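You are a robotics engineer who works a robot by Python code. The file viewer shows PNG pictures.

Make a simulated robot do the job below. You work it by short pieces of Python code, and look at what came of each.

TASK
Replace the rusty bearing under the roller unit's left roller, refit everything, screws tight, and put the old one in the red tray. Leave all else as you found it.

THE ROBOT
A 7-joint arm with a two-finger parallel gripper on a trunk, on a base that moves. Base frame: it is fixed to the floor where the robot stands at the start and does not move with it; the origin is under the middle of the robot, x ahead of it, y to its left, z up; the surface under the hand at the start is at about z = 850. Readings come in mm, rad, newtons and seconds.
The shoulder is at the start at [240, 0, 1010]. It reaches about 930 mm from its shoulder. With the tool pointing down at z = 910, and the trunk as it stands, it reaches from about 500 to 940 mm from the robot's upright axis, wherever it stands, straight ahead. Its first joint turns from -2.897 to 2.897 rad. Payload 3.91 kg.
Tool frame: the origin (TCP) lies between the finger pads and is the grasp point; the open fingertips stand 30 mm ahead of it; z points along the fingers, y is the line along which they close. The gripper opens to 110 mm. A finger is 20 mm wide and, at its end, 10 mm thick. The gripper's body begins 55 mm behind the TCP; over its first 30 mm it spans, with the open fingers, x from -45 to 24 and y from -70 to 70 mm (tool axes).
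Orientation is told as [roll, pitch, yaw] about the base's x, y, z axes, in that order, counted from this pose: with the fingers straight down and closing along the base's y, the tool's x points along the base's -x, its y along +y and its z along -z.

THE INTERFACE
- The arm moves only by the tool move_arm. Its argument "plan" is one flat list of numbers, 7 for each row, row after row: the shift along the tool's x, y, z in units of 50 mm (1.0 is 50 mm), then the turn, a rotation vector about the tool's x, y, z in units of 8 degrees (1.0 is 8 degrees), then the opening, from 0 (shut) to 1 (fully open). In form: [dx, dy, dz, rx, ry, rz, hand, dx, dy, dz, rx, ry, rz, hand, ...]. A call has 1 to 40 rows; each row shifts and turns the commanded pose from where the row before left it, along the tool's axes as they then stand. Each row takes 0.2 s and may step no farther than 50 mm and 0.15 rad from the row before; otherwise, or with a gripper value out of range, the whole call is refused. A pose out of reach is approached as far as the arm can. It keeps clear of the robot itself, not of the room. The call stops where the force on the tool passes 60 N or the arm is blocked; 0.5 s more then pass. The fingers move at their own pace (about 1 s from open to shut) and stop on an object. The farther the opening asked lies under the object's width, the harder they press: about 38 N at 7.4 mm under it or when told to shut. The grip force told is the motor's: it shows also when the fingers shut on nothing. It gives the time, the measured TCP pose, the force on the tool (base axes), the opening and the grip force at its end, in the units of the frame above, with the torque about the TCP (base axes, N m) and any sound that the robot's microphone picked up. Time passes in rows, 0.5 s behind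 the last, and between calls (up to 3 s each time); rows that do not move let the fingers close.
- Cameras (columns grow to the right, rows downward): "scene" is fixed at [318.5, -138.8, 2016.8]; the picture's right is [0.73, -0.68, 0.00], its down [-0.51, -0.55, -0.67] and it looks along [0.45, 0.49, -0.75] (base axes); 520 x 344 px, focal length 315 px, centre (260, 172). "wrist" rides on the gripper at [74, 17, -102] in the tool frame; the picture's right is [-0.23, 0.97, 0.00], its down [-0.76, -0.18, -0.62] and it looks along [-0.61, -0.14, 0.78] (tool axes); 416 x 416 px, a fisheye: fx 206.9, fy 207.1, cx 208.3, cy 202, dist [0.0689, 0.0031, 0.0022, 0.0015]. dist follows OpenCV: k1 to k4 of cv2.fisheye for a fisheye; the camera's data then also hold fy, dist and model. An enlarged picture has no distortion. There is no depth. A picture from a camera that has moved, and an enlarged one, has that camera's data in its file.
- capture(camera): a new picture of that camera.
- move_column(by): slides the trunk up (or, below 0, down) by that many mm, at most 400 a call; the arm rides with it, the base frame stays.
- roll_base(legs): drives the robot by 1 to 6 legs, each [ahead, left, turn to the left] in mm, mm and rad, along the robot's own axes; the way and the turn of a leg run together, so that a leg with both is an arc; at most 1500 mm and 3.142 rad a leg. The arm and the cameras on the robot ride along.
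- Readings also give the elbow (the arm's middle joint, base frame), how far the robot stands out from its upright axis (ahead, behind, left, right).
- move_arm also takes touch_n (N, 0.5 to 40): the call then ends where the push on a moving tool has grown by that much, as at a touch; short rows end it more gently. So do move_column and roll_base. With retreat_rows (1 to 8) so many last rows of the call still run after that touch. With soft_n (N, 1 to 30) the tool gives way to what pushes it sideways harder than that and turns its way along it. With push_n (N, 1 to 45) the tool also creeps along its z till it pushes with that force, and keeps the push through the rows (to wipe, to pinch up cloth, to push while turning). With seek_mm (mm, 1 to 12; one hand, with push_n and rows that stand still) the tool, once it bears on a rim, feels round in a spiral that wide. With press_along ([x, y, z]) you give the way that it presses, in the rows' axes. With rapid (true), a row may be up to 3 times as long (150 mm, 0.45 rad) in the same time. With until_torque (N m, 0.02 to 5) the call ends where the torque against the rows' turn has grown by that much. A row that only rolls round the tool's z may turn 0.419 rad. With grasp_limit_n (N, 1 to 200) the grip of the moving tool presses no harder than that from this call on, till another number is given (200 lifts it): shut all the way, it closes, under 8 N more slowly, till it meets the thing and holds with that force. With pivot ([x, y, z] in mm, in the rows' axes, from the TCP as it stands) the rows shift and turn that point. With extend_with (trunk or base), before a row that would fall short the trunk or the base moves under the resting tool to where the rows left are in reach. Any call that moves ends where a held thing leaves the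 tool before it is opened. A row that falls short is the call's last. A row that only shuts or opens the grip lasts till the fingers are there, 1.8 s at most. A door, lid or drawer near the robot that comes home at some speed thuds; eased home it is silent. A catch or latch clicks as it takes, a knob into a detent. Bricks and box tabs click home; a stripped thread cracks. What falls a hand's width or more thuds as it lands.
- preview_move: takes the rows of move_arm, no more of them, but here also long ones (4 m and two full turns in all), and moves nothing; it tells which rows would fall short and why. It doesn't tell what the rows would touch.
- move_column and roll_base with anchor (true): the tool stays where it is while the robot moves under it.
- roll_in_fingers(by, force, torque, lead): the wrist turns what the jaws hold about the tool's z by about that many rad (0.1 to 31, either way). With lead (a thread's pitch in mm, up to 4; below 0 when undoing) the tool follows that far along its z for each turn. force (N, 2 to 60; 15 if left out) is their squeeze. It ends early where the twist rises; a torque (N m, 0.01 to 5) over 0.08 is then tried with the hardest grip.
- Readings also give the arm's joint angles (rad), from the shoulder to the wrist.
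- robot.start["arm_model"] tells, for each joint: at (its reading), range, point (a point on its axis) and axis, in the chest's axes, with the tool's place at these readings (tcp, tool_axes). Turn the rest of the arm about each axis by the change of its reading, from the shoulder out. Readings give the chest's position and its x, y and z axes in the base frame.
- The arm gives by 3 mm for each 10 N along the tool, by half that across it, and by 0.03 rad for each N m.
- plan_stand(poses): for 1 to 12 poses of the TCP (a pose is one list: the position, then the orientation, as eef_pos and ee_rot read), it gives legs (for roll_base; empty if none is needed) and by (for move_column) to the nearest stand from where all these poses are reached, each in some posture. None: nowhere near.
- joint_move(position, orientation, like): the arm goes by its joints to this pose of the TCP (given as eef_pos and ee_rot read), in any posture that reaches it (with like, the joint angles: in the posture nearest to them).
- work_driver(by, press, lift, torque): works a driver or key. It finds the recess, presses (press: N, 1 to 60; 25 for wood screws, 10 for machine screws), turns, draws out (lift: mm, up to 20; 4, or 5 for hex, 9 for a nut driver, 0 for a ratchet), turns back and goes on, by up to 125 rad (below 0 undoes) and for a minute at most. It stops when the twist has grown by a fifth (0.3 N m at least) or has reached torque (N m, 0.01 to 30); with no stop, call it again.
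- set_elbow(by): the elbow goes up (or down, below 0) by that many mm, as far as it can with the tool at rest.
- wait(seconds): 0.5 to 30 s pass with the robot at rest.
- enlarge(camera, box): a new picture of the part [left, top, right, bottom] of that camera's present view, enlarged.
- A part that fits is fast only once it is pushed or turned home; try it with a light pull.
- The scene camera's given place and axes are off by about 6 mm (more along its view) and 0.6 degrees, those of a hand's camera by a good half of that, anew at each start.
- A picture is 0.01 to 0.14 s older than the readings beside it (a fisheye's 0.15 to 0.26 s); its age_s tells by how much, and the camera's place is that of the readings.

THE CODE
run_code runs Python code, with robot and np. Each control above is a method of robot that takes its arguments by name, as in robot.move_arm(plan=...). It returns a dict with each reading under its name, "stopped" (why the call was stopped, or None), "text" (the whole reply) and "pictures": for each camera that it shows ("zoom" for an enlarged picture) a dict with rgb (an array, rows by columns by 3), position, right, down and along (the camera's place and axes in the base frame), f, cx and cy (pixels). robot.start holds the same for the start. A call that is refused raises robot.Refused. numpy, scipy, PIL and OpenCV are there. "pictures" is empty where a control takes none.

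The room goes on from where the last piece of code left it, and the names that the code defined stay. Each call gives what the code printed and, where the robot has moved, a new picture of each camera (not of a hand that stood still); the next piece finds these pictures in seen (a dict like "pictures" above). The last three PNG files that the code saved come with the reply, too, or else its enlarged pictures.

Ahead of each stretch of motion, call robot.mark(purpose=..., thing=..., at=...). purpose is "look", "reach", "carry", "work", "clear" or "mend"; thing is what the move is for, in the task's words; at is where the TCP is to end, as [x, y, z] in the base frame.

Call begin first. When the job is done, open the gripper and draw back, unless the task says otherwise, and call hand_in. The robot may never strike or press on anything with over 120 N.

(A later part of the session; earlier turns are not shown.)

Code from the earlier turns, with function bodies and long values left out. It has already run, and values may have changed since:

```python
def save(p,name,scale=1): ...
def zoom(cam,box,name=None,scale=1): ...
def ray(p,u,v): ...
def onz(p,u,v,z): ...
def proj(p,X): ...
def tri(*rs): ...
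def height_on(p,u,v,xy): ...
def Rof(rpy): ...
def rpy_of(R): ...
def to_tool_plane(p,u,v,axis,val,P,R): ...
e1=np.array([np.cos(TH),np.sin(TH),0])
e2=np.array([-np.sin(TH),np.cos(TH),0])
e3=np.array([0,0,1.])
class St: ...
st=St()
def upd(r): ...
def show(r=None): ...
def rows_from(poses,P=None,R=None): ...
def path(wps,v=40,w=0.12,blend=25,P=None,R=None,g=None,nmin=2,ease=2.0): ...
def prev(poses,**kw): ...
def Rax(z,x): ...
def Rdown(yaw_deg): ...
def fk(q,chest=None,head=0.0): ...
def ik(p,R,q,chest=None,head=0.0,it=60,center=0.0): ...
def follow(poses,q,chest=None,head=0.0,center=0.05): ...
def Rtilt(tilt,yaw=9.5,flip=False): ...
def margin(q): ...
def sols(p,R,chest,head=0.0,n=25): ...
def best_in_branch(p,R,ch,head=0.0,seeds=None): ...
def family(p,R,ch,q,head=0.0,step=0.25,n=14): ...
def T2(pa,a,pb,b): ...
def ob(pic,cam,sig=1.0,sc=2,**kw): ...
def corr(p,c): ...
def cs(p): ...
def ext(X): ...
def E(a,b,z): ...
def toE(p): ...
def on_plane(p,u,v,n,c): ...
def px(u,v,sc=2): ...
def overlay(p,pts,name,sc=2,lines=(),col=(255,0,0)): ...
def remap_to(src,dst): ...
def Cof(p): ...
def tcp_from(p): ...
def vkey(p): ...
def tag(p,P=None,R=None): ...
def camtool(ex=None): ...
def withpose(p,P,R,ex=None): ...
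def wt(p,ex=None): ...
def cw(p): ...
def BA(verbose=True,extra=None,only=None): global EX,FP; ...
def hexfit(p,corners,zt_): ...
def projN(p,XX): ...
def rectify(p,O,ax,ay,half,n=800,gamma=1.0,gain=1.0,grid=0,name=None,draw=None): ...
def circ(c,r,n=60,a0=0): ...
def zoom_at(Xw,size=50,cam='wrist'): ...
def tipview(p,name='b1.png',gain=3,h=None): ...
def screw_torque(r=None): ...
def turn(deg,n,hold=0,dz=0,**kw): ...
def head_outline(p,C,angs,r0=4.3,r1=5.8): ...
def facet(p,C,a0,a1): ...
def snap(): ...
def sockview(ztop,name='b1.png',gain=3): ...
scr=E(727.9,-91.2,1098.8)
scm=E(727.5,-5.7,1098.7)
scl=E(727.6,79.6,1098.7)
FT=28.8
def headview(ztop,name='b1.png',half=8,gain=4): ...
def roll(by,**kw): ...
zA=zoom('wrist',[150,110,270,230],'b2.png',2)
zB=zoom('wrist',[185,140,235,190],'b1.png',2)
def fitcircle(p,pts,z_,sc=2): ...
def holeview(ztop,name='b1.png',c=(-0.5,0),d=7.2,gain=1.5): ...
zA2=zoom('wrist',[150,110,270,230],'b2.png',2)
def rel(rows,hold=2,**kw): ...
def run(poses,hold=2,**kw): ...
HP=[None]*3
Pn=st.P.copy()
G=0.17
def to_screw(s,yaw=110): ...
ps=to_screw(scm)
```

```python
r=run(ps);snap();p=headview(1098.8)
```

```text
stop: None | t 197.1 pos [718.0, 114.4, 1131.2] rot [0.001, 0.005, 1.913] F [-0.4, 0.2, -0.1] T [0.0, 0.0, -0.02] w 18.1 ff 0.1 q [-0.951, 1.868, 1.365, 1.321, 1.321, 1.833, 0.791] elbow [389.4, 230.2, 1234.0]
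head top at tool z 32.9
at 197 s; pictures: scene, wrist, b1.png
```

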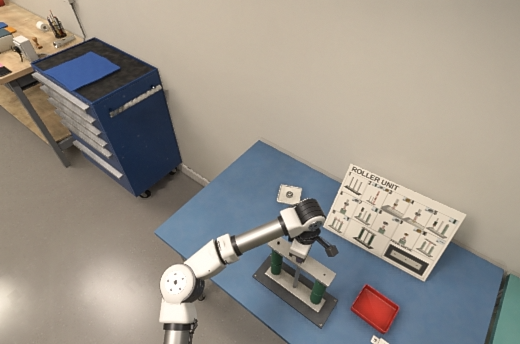

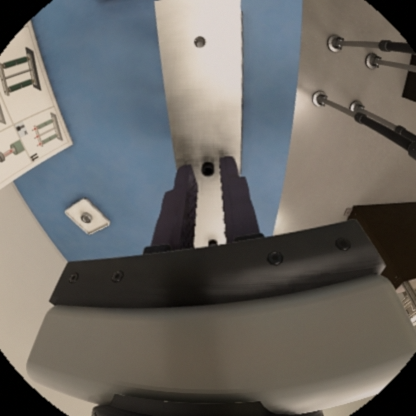

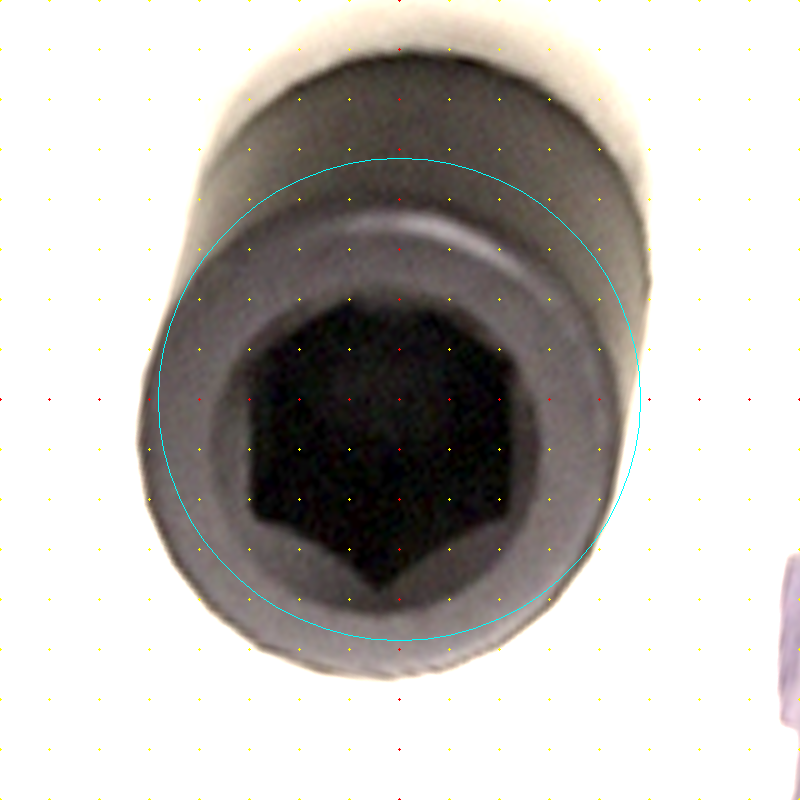

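```python
zh=zoom_at(scr-e3*6,40);_=rectify(cw(zh),scr-e3*6.2,e1,e2,8,gain=1.5,gamma=0.7,grid=1,name='b3.png')
r=rel([(-0.4,-0.2,2.5,0,0,0,G),(-0.4,-0.2,3.5,0,0,0,G),(0,0,2.7,0,0,0,G)],touch_n=3,hold=1);snap();p=headview(1098.8)
robot.mark(purpose='work',thing='middle screw: unscrew it',at=[float(x) for x in st.P+e3*8])
r=roll(-31,force=15,lead=-1.0)
if not r['stopped']: r=roll(-31,force=15,lead=-1.0)
snap();zB=zoom('wrist',[185,140,235,190],'b2.png',2)
```

```text
stop: None | t 198.1 pos [717.9, 114.6, 1123.7] rot [-0.001, 0.005, 1.915] F [0.7, 0.1, 2.9] T [0.02, -0.04, -0.02] w 18.0 ff 0.0 q [-0.955, 1.859, 1.372, 1.333, 1.328, 1.82, 0.787] elbow [390.0, 231.6, 1230.1]
head top at tool z 25.1
stop: None | t 268.2 pos [715.7, 114.5, 1126.7] rot [0.016, -0.01, -0.863] F [0.2, -0.6, -0.6] T [0.02, 0.02, -0.02] w 15.5 ff 0.0 q [-0.977, 2.112, 1.674, 1.351, 1.031, 1.581, -2.632] elbow [366.0, 208.0, 1305.8]
{'stopped': None, 'mean force': [0.06, 0.01, 0.09], 'chest position': [63.3, -29.0, 1121.1], 'fingers rolled': -19.199, 'strokes': 7}
stop: it has come off its thread and is still held | t 295.9 pos [718.0, 112.8, 1133.8] rot [0.022, -0.008, -0.861] F [0.5, 0.1, -1.0] T [0.01, -0.01, -0.01] w 8.6 ff 24.4 q [-0.981, 2.049, 1.576, 1.347, 1.119, 1.649, -2.669] elbow [368.3, 216.8, 1286.7]
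{'stopped': 'it has come off its thread and is still held', 'chest position': [63.3, -29.0, 1121.2], 'fingers rolled': -6.283, 'strokes': 3}
at 296 s; pictures: scene, wrist, b3.png, b1.png, b2.png
```

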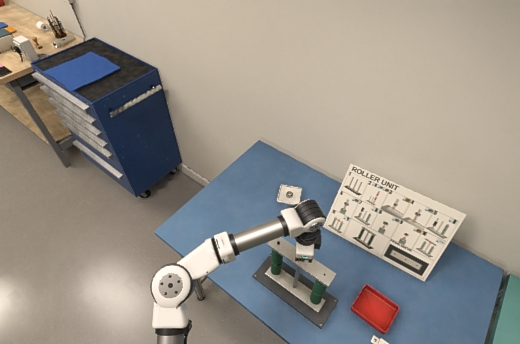

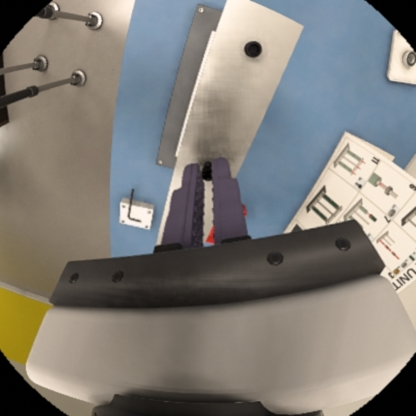

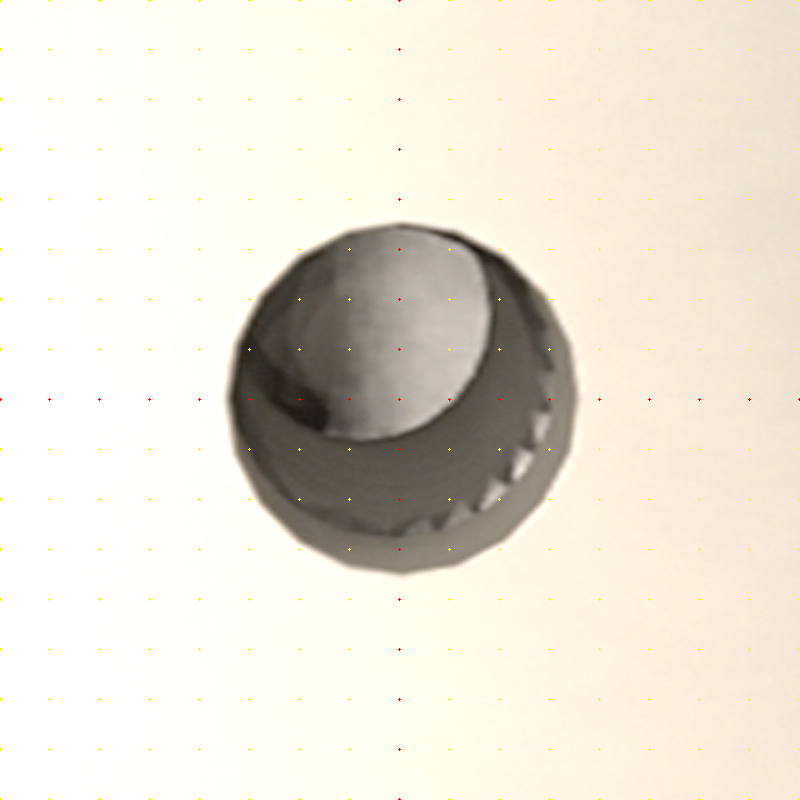

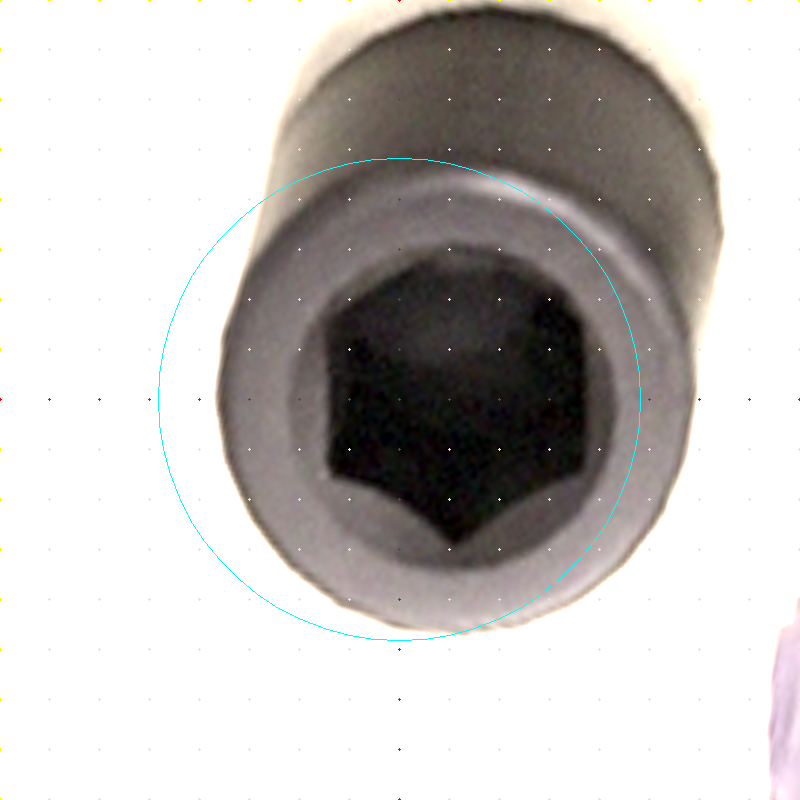

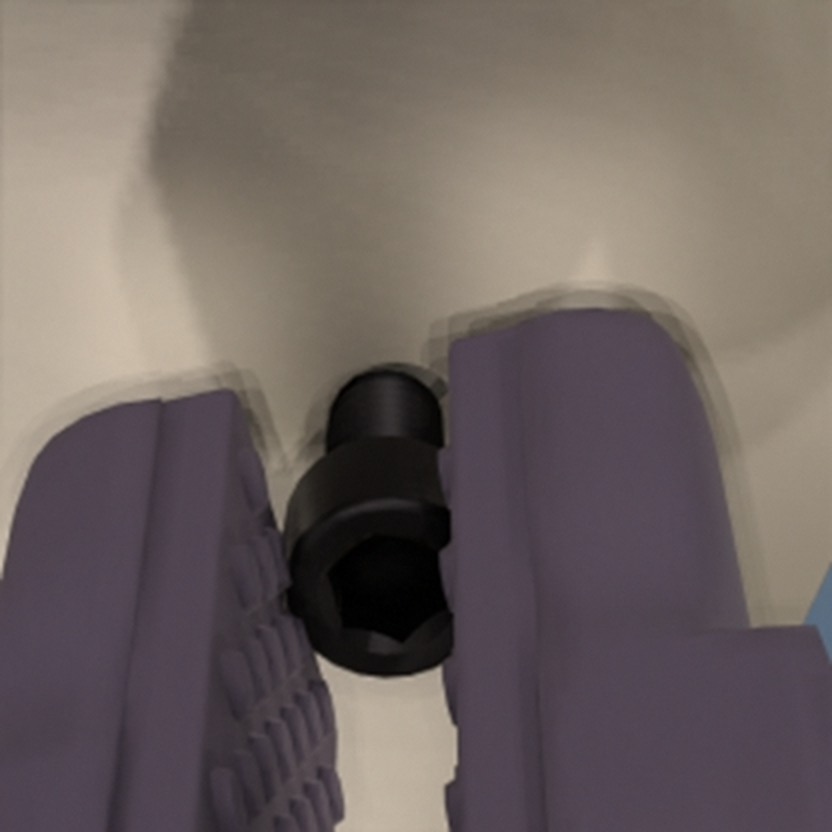

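```python
def to_strip(k):
    Pn=st.P.copy();Rn=st.R.copy();Rv=Rdown(279.5)
    tgt=E(747.9,-343.6-40*k,862.4+42.6+5)
    robot.mark(purpose='carry',thing='screw to the screw strip',at=[float(x) for x in tgt-e3*18])
    lift=[(Pn+e3*4,Rn,0),(Pn+e3*11,Rn,0),(Pn+e3*20,Rn,0)]
    return lift+path([(E(735,-200,1160),Rv,0),(tgt+e3*50,Rv,0),(tgt,Rv,0)],P=Pn+e3*20,R=Rn,v=38,blend=60,ease=2)
ps=to_strip(1);r=run(ps);snap()
def stripview(name='b1.png'):
    p=zoom('wrist',[185,140,235,190],name,2);return p
zB=stripview();zA=zoom('wrist',[150,110,270,230],'b2.png',2);print(st.P[2]-862.4)
```

```text
stop: None | t 300.2 pos [800.5, -254.1, 910.4] rot [-0.003, 0.0, -1.404] F [-1.2, 0.7, -0.1] T [0.0, 0.02, -0.04] w 8.6 ff 24.7 q [-0.101, 1.684, 1.829, 0.916, 1.321, 1.44, -2.522] elbow [524.6, -27.9, 1153.5]
48.30095537343743
at 300 s; pictures: scene, wrist, b1.png, b2.png
```

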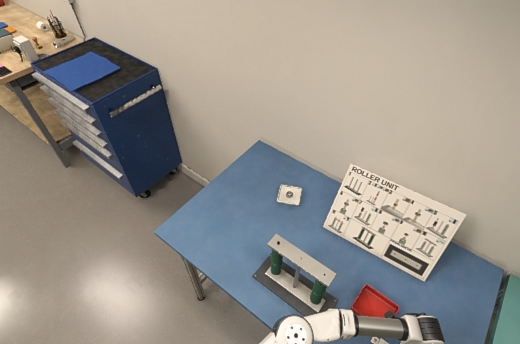

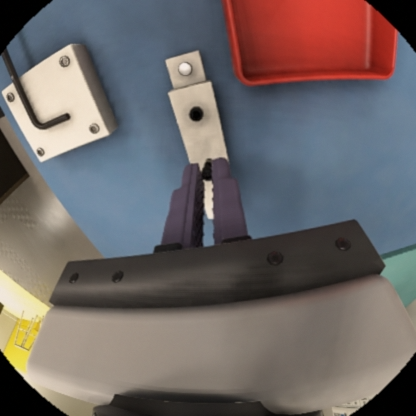

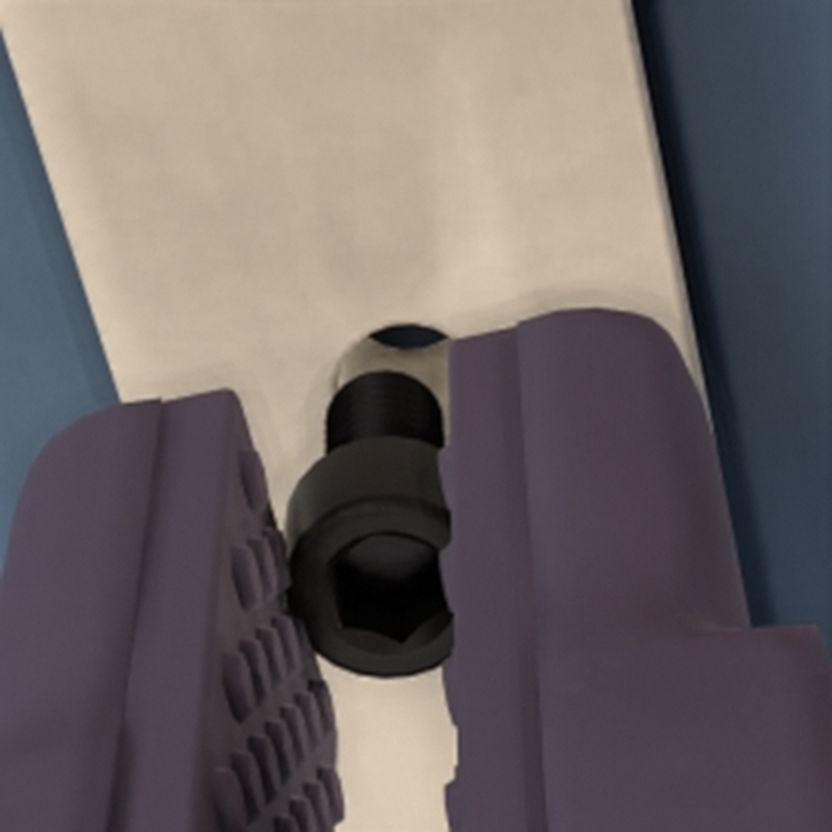

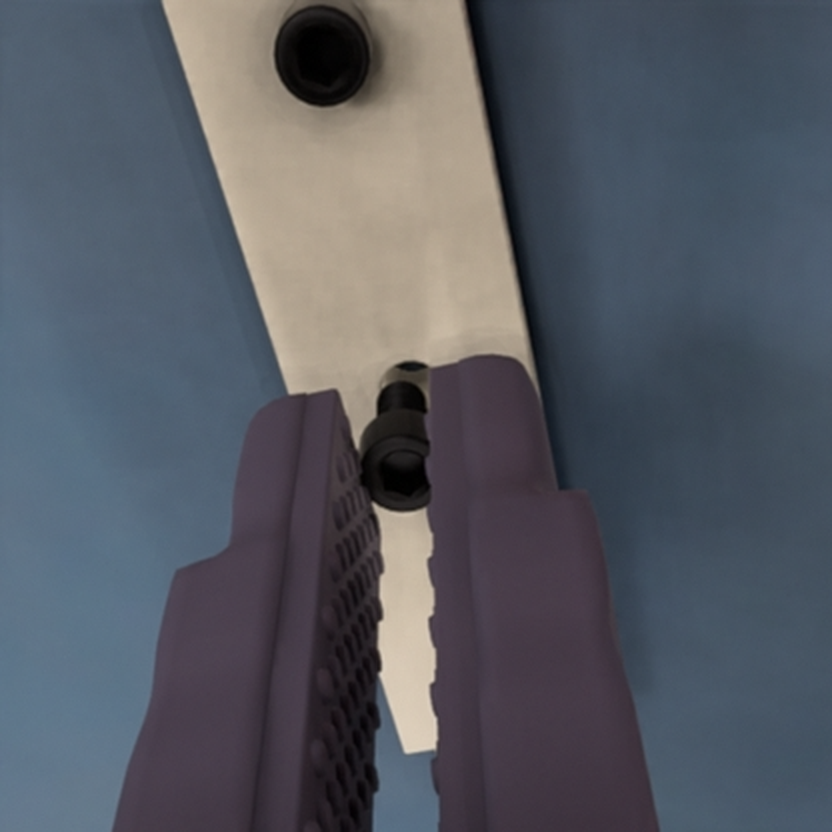

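```python
zt=wt(zB);hz=st.P[2]-862.4
h,d=fitcircle(zt,[(335,385),(345,355),(369,335),(408,323),(448,335)],hz);t,dt=fitcircle(zt,[(327,420),(337,393),(360,376),(386,371),(415,378),(435,398),(442,425)],42.8);print(h,d,t,dt)
a=on_plane(wt(zA),*px(225,205),e3,hz);b=on_plane(wt(zA),*px(497,170),e3,hz);print(a,b)
dx,dy=h-t
if abs(dx)<2.5 and abs(dy)<2.5:
    r=rel([(dx*.6,dy*.6,1.2,0,0,0,0),(dx*.4,dy*.4,1.5,0,0,0,0),(0,0,1.6,0,0,0,0),(0,0,1.7,0,0,0,0)]+[(0,0,2.4,0,0,0,0)]*5,touch_n=3.5,hold=1);snap();p=holeview(862.4,c=(-1,0))
```

```text
[-2.12  0.41] 7.659651002729812 [-0.85 -0.51] 5.874181283345061
[ 24.99 -14.8   48.3 ] [21.85 15.68 48.3 ]
stop: stopped in row 6: the force on the tool changed by as much as was asked; the commanded pose now lies on the row's line, as far along as the tool got | t 301.9 pos [802.7, -256.0, 905.7] rot [-0.003, 0.0, -1.404] F [-0.8, 0.3, 0.7] T [-0.03, 0.0, 0.0] w 8.6 ff 24.2 q [-0.096, 1.676, 1.833, 0.908, 1.325, 1.435, -2.519] elbow [524.9, -28.3, 1151.3]
surface at tool z 43.7
at 302 s; pictures: scene, wrist, b1.png
```

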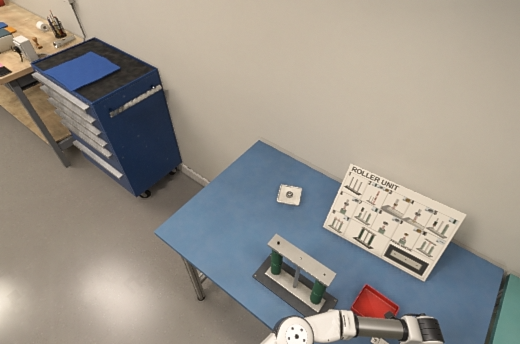

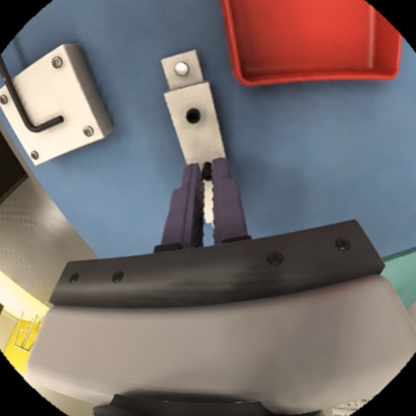

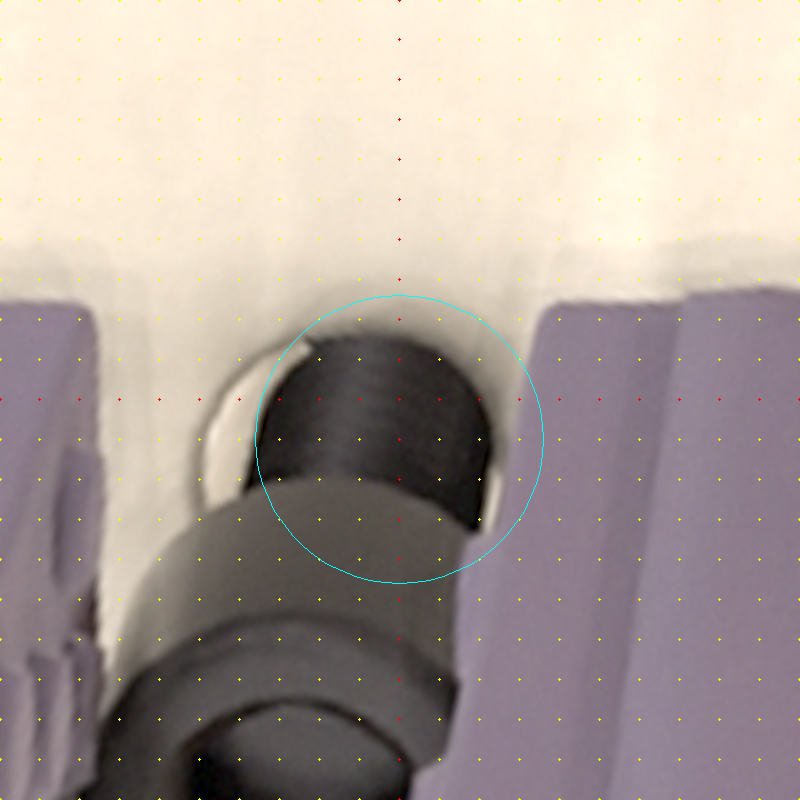

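```python
r=rel([(-0.7,-0.7,-0.2,0,0,0,0),(0,0,0.8,0,0,0,0),(0,0,1.5,0,0,0,0)]+[(0,0,2.1,0,0,0,0)]*5,touch_n=4,hold=1);snap();p=holeview(862.4,c=(-1,0))
```

```text
stop: None | t 303.9 pos [801.7, -256.2, 892.8] rot [-0.001, -0.002, -1.405] F [-0.7, -0.2, 2.3] T [-0.01, 0.01, -0.01] w 8.6 ff 24.6 q [-0.093, 1.66, 1.84, 0.908, 1.332, 1.417, -2.522] elbow [524.3, -28.5, 1144.5]
surface at tool z 30.4
at 304 s; pictures: scene, wrist, b1.png
```

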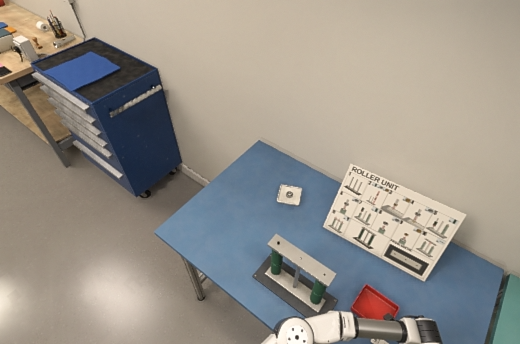

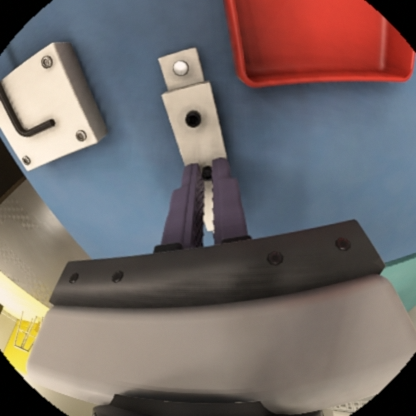

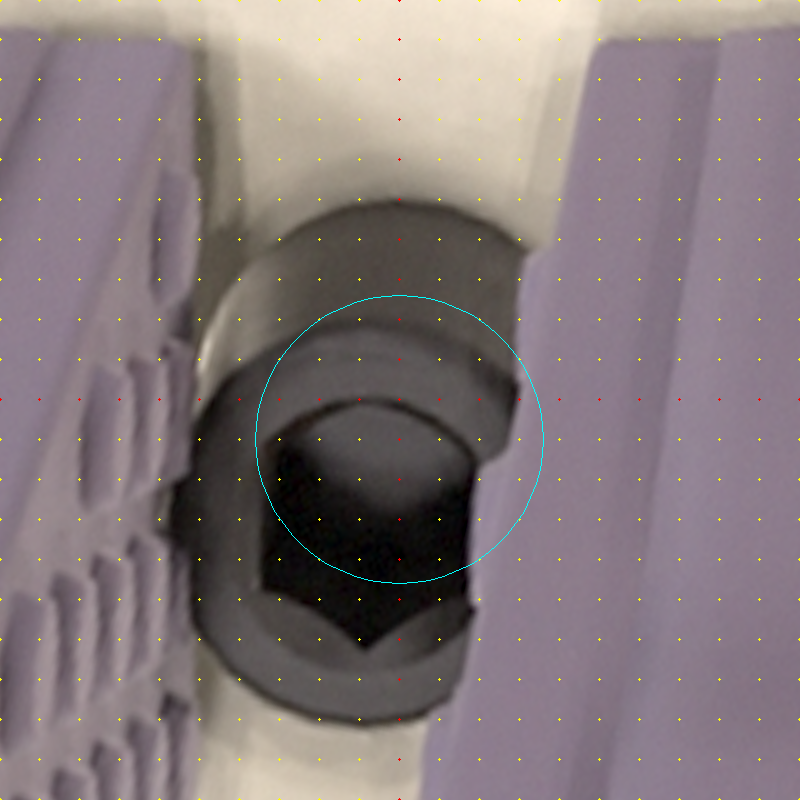

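```python
HP[1]=(st.P.copy(),st.R.copy());print(toE(st.P))
robot.mark(purpose='clear',thing='middle screw',at=[float(x) for x in st.P+e3*20])
r=rel([(0,0,0,0,0,0,G)]*3+[(0,0,-5,0,0,0,G),(0,0,-14,0,0,0,G)],hold=0)
robot.mark(purpose='reach',thing='left screw',at=[float(x) for x in scl+e3*(FT-4)])
ps=to_screw(scl,115);print(len(ps));r=run(ps);snap();p=headview(1099.3)
```

```text
[ 748.41 -384.21  892.81]
stop: None | t 305.8 pos [800.8, -256.7, 909.8] rot [-0.001, -0.002, -1.404] F [0.1, 0.1, 0.5] T [0.01, 0.01, 0.0] w 18.6 ff 0.1 q [-0.098, 1.684, 1.829, 0.915, 1.321, 1.44, -2.524] elbow [522.0, -29.2, 1155.8]
24
stop: None | t 311.1 pos [704.0, 198.5, 1134.3] rot [0.002, -0.003, 2.009] F [1.2, 0.2, 0.6] T [0.01, -0.03, 0.0] w 18.6 ff 0.1 q [-1.051, 1.861, 1.367, 1.246, 1.353, 1.854, 0.876] elbow [365.5, 253.5, 1229.5]
head top at tool z 35.8
at 311 s; pictures: scene, wrist, b1.png
```

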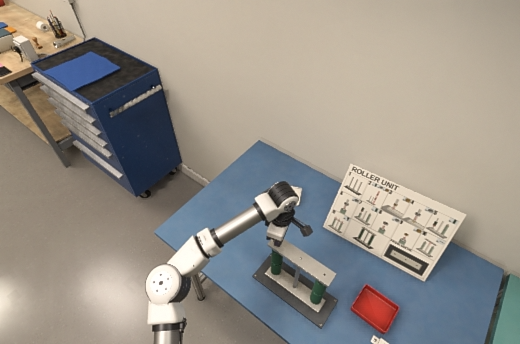

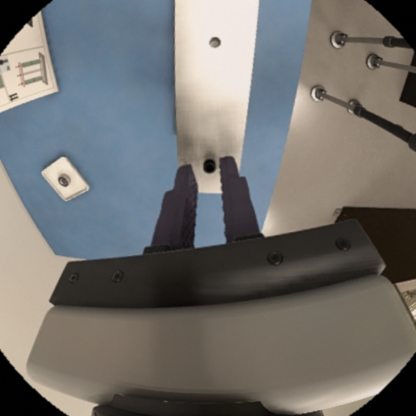

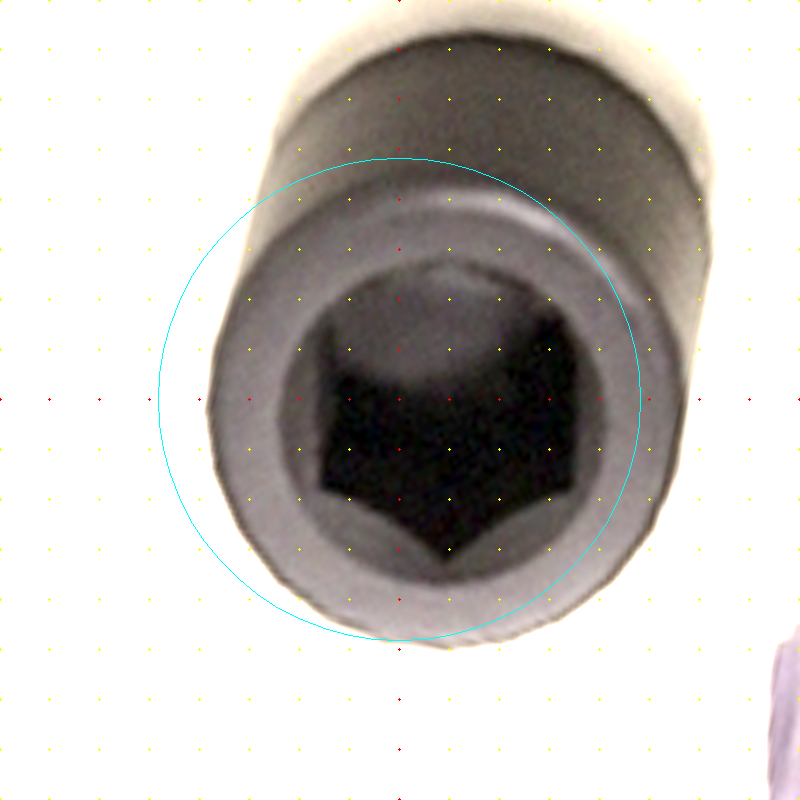

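```python
zn1=zoom('wrist',[35,150,95,210],'b3.png',2);cw(zn1)
r=rel([(-0.2,0.4,3,0,0,0,G),(-0.2,0.4,4,0,0,0,G),(0,0,3.2,0,0,0,G)],touch_n=3,hold=1);snap();p=headview(1099.3)
robot.mark(purpose='work',thing='left screw: unscrew it',at=[float(x) for x in st.P+e3*8])
r=roll(-31,force=15,lead=-1.0)
if not r['stopped']: r=roll(-31,force=15,lead=-1.0)
snap();zB=zoom('wrist',[185,140,235,190],'b2.png',2)
```

```text
stop: None | t 312.3 pos [704.1, 198.0, 1125.1] rot [0.002, -0.003, 2.01] F [0.3, -0.3, 0.0] T [-0.01, 0.0, 0.01] w 18.6 ff 0.0 q [-1.059, 1.847, 1.372, 1.269, 1.36, 1.838, 0.866] elbow [361.4, 253.3, 1229.8]
head top at tool z 26.2
stop: None | t 383.4 pos [703.7, 197.6, 1128.8] rot [0.003, -0.001, -0.594] F [0.0, 0.2, 0.0] T [-0.01, 0.01, -0.02] w 15.9 ff 0.0 q [-1.075, 2.053, 1.642, 1.269, 1.093, 1.648, -2.744] elbow [346.2, 234.6, 1287.9]
{'stopped': None, 'mean force': [0.05, 0.04, -0.09], 'chest position': [63.1, -28.8, 1124.9], 'fingers rolled': -19.373, 'strokes': 7}
stop: it has come off its thread and is still held | t 410.6 pos [703.8, 199.1, 1134.8] rot [-0.002, 0.0, -0.767] F [0.4, 0.2, 0.7] T [0.0, -0.02, 0.01] w 7.8 ff 14.6 q [-1.072, 2.028, 1.597, 1.253, 1.126, 1.689, -2.576] elbow [347.0, 237.4, 1285.0]
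{'stopped': 'it has come off its thread and is still held', 'chest position': [63.1, -28.8, 1124.9], 'fingers rolled': -6.109, 'strokes': 3}
at 411 s; pictures: scene, wrist, b3.png, b1.png, b2.png
```

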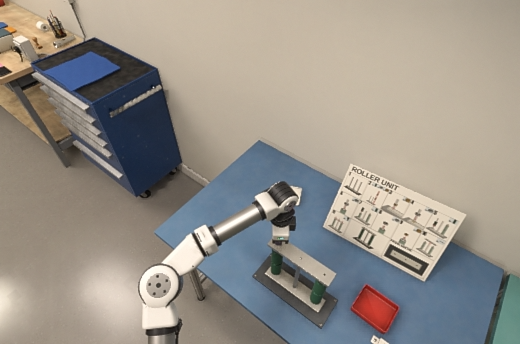

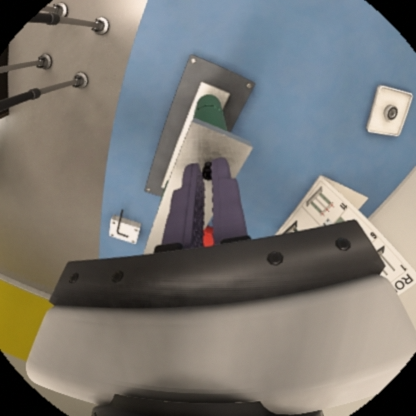

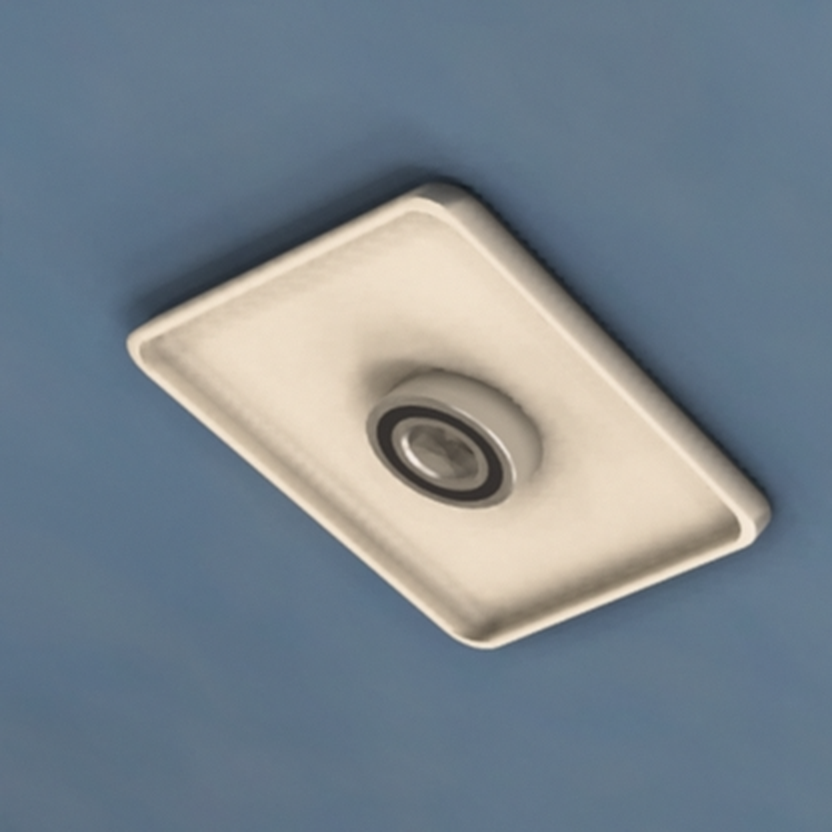

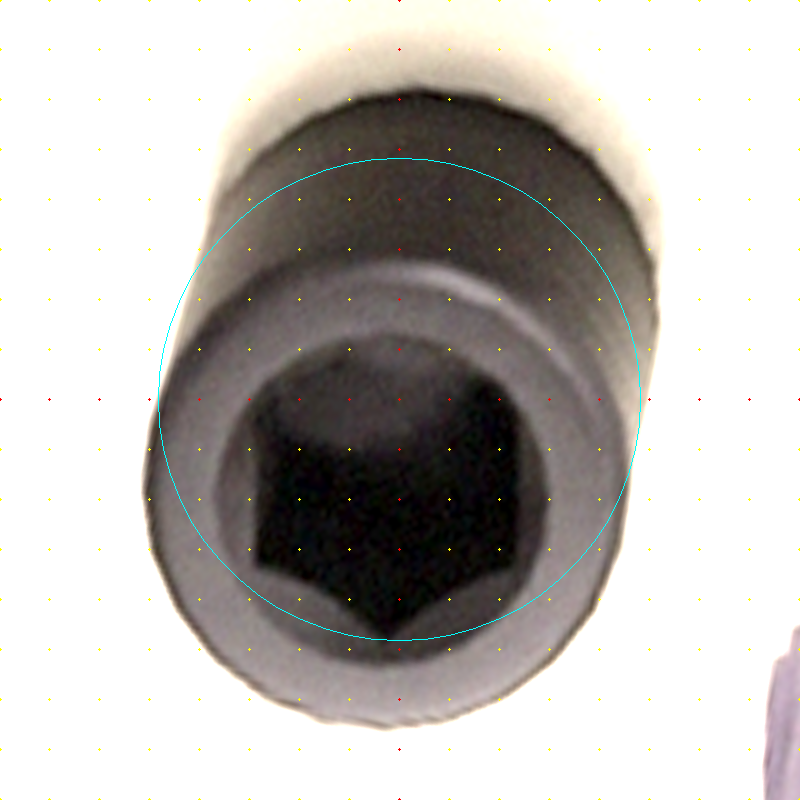

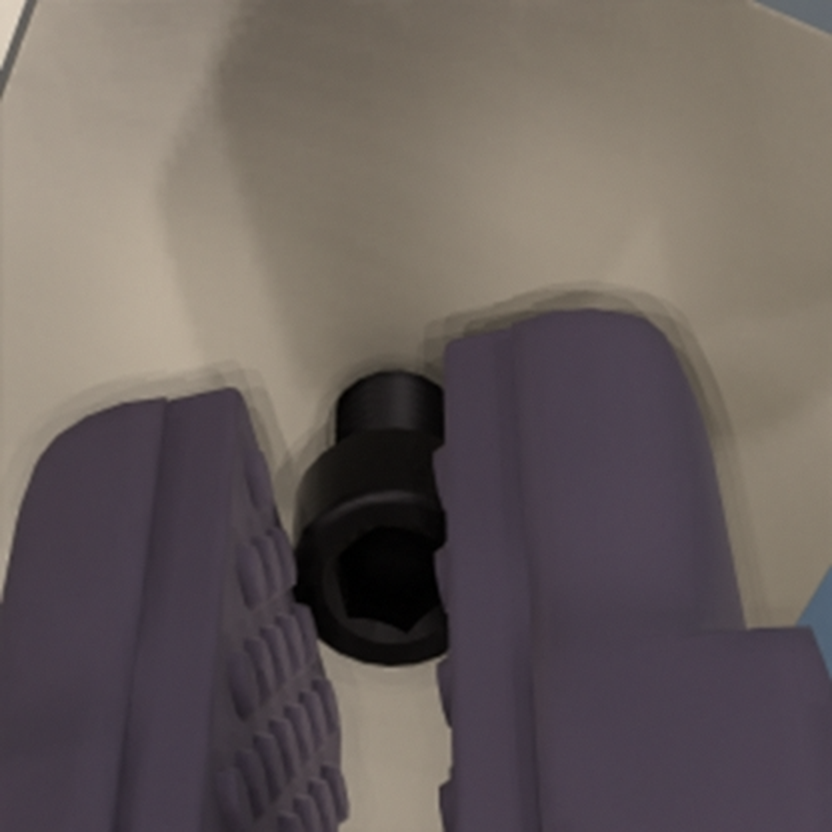

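```python
zn2=zoom('wrist',[355,75,416,140],'b3.png',2);cw(zn2)
def to_strip(k):
    Pn=st.P.copy();Rn=st.R.copy();Rv=Rdown(279.5)
    tgt=E(748.4,-344.2-40*k,862.4+43.5+5)
    robot.mark(purpose='carry',thing='screw to the screw strip',at=[float(x) for x in tgt-e3*18])
    lift=[(Pn+e3*4,Rn,0),(Pn+e3*11,Rn,0),(Pn+e3*20,Rn,0)]
    return lift+path([(E(735,-200,1160),Rv,0),(tgt+e3*50,Rv,0),(tgt,Rv,0)],P=Pn+e3*20,R=Rn,v=38,blend=60,ease=2)
ps=to_strip(2);r=prev(ps)
if 'every row' in r['text']:
    r=run(ps);snap();zB=stripview();zA=zoom('wrist',[150,110,270,230],'b2.png',2);print(st.P[2]-862.4)
```

```text
every row is in reach
stop: stopped in row 6: the held thing left the tool; the commanded pose is now the measured one | t 412.2 pos [708.3, 177.0, 1155.5] rot [-0.001, -0.004, -0.817] F [0.3, 0.0, 0.7] T [-0.05, 0.0, -0.01] w 0.0 ff 0.1 q [-1.031, 2.056, 1.583, 1.23, 1.105, 1.717, -2.555] elbow [355.1, 227.9, 1290.5]
292.87358535197325
at 412 s; pictures: scene, wrist, b3.png, b1.png, b2.png
```

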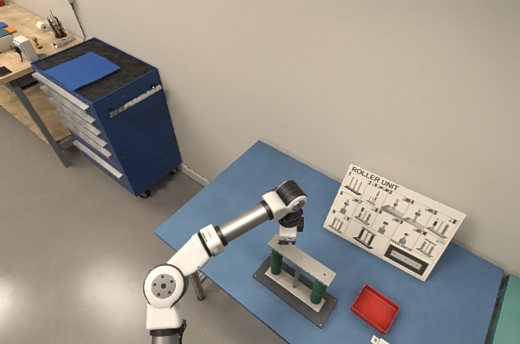

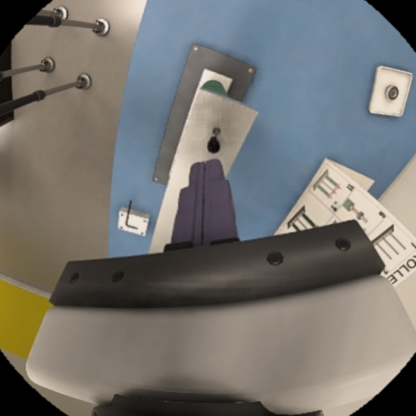

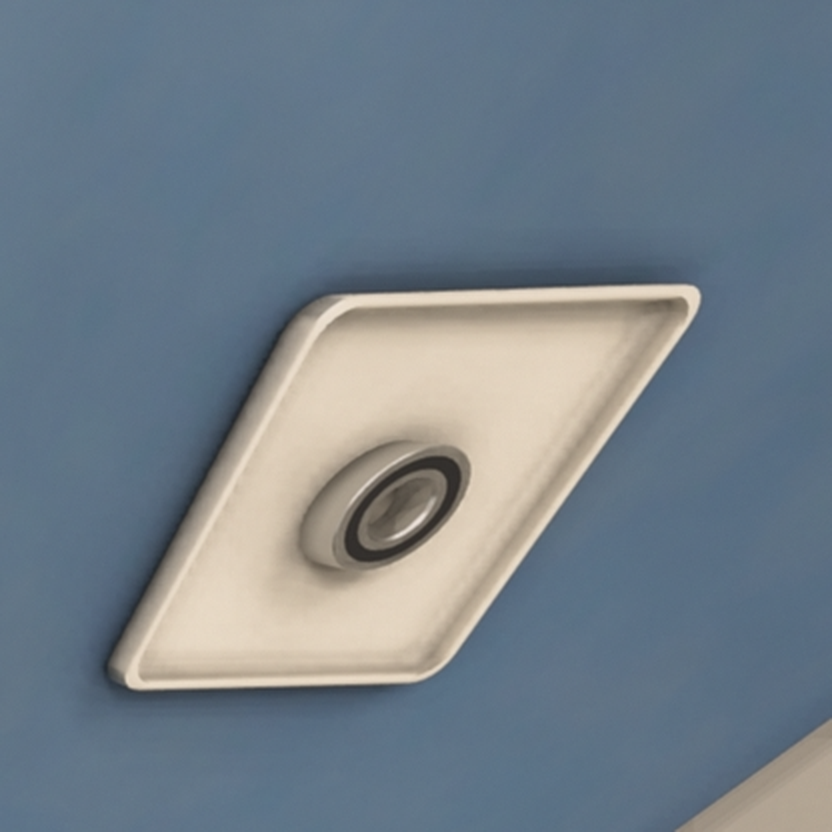

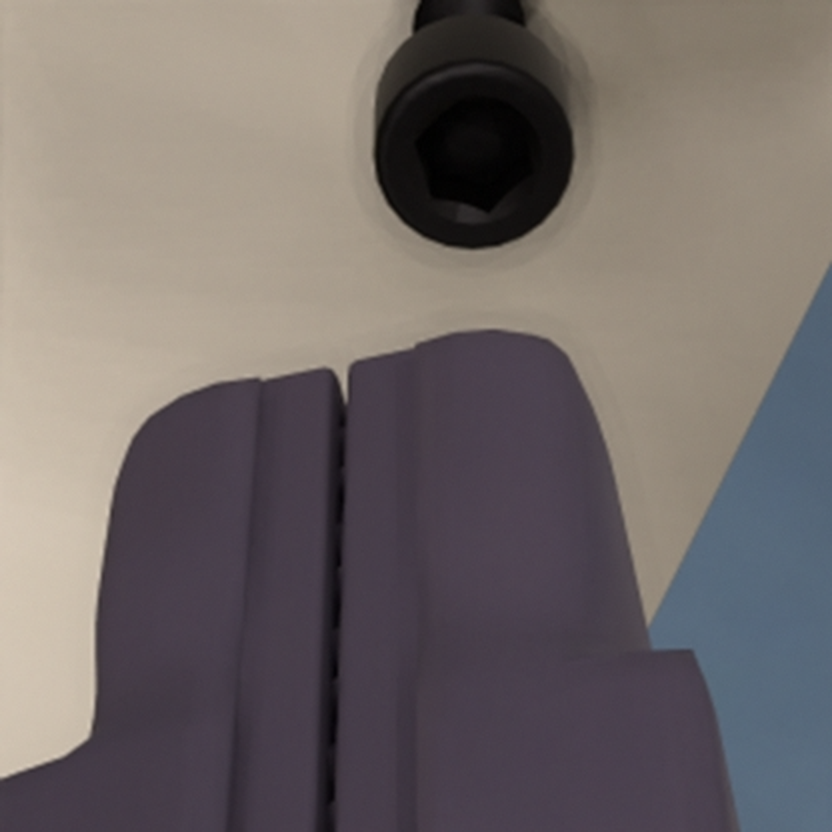

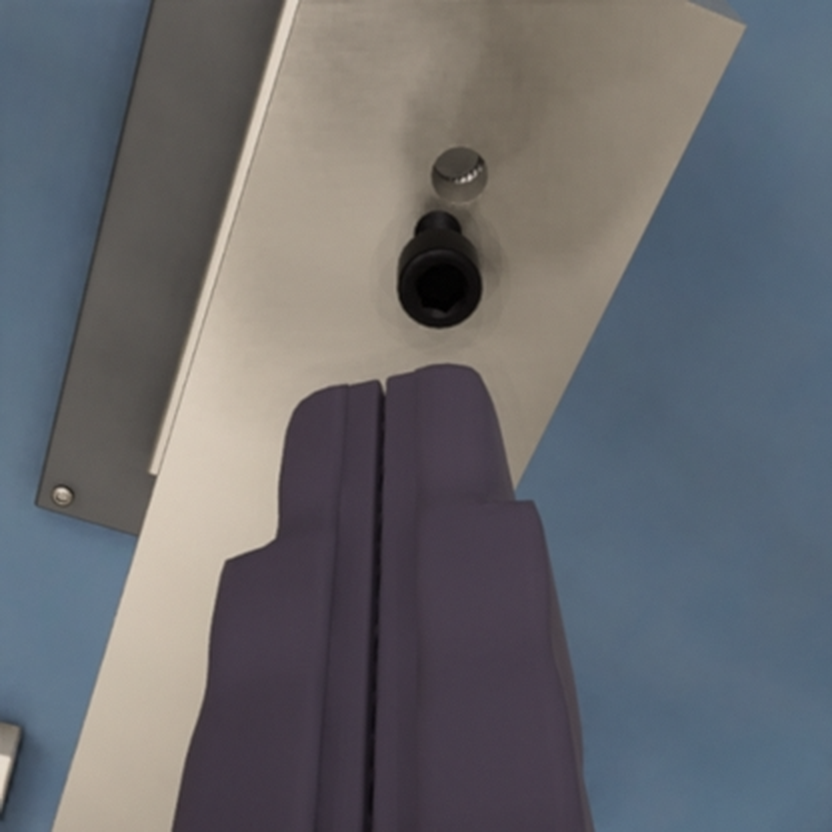

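```python
robot.mark(purpose='mend',thing='left screw that slipped onto the bar',at=[float(x) for x in st.P])
r=upd(robot.wait(seconds=1.0));show(r);snap()
zA=zoom('wrist',[160,80,280,200],'b2.png',2)
zs=zoom_at(scl,60,'scene');save(zs,'b1.png',2)
```

```text
stop: None | t 413.4 pos [708.6, 177.2, 1155.3] rot [-0.001, -0.002, -0.815] F [0.2, 0.1, 0.7] T [0.0, -0.01, 0.04] w 6.0 ff 0.2 q [-1.033, 2.056, 1.583, 1.23, 1.107, 1.717, -2.557] elbow [355.1, 227.9, 1290.5]
at 413 s; pictures: scene, wrist, b2.png, b1.png
```

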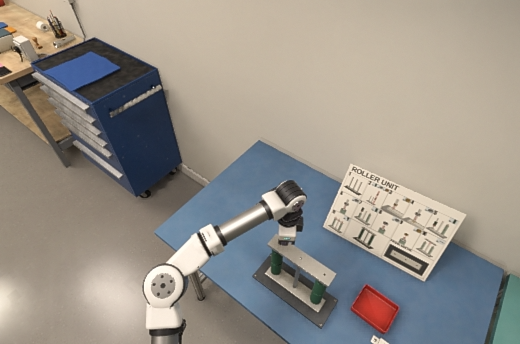

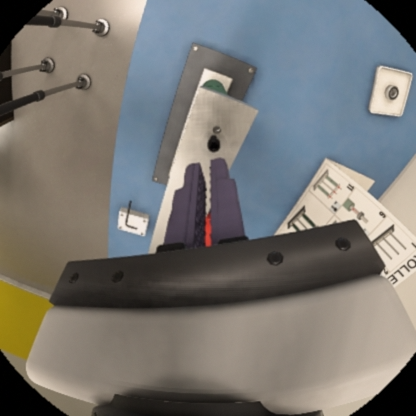

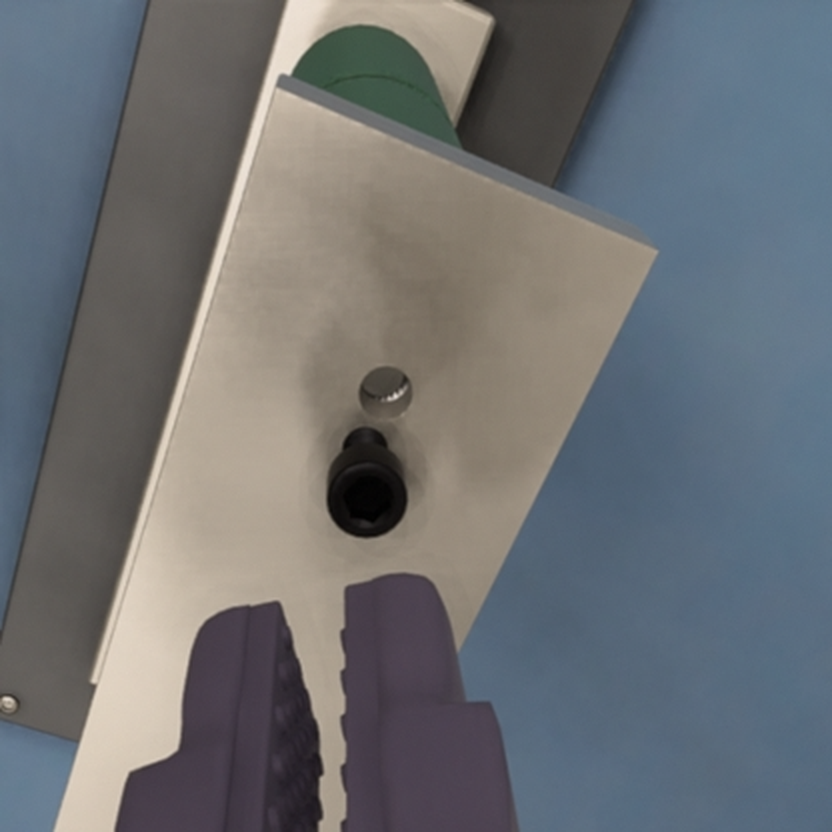

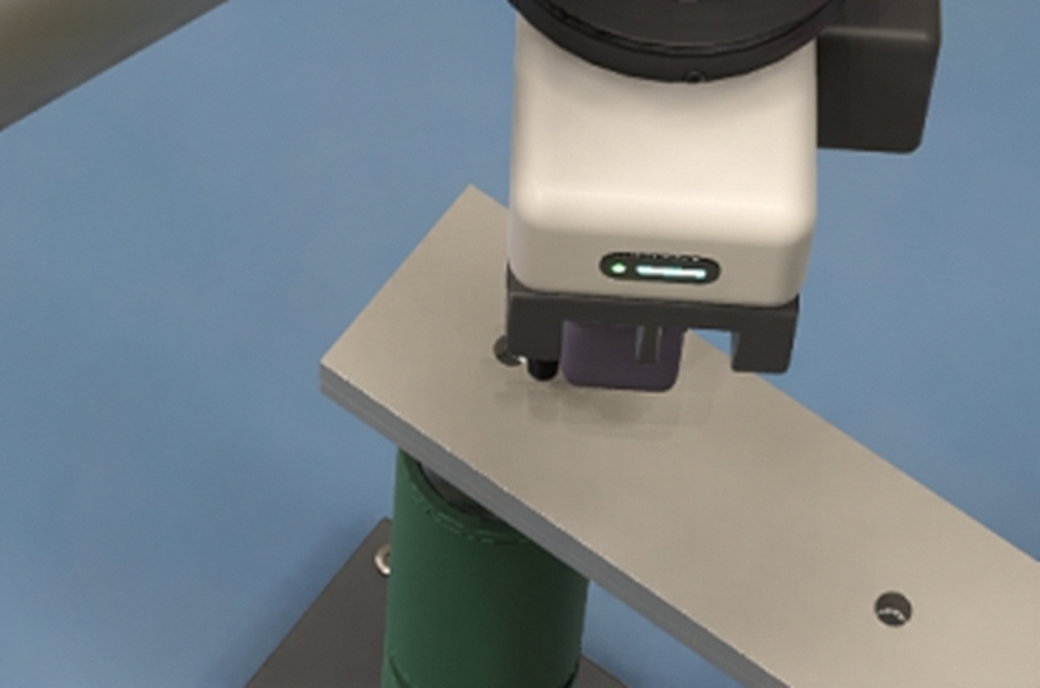

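```python
zt=wt(zA);zb_=st.P[2]-1093.3
for z_ in (zb_-1.5,zb_,zb_+1.5):
    a=on_plane(zt,*px(275,86),e3,z_);b=on_plane(zt,*px(658,252),e3,z_)
    print(round(z_,1),'w %.2f'%np.linalg.norm(a-b),'head',fitcircle(zt,[(327,497),(338,526),(366,538),(396,527),(408,498),(395,471),(367,461),(338,472)],z_-18),'tip',fitcircle(zt,[(343,447),(350,433),(365,427),(380,432),(387,446)],z_),'hole',on_plane(zt,*px(386,392),e3,z_))
hx,hy=fitcircle(zt,[(327,497),(338,526),(366,538),(396,527),(408,498),(395,471),(367,461),(338,472)],zb_-18)[0]
G2=0.22
r=rel([(0,0,0,0,0,0,G2),(hx*.25,hy*.25,1,0,0,0,G2),(hx*.4,hy*.4,2,0,0,0,G2),(hx*.35,hy*.35,3,0,0,0,G2),(0,0,4,0,0,0,G2),(0,0,4,0,0,0,G2)],touch_n=3);snap();p=headview(1111.3)
```

```text
61.3 w 48.06 head (array([13.03,  7.36]), np.float64(9.659064931851105)) tip (array([12.39,  7.27]), np.float64(5.774264201957636)) hole [18.97 11.42 61.26]
62.8 w 48.51 head (array([12.4 ,  7.25]), np.float64(9.760862334888598)) tip (array([11.82,  7.17]), np.float64(5.828287259136841)) hole [18.46 11.36 62.76]
64.3 w 48.96 head (array([11.77,  7.14]), np.float64(9.86265973792611)) tip (array([11.25,  7.07]), np.float64(5.882310316316218)) hole [17.96 11.3  64.26]
stop: None | t 415.5 pos [705.2, 190.3, 1141.9] rot [0.0, -0.002, -0.815] F [-0.5, 0.4, -0.2] T [-0.03, -0.02, -0.02] w 23.9 ff 0.1 q [-1.061, 2.037, 1.592, 1.251, 1.119, 1.695, -2.541] elbow [349.1, 233.3, 1284.9]
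head top at tool z 30.6
at 416 s; pictures: scene, wrist, b1.png
```

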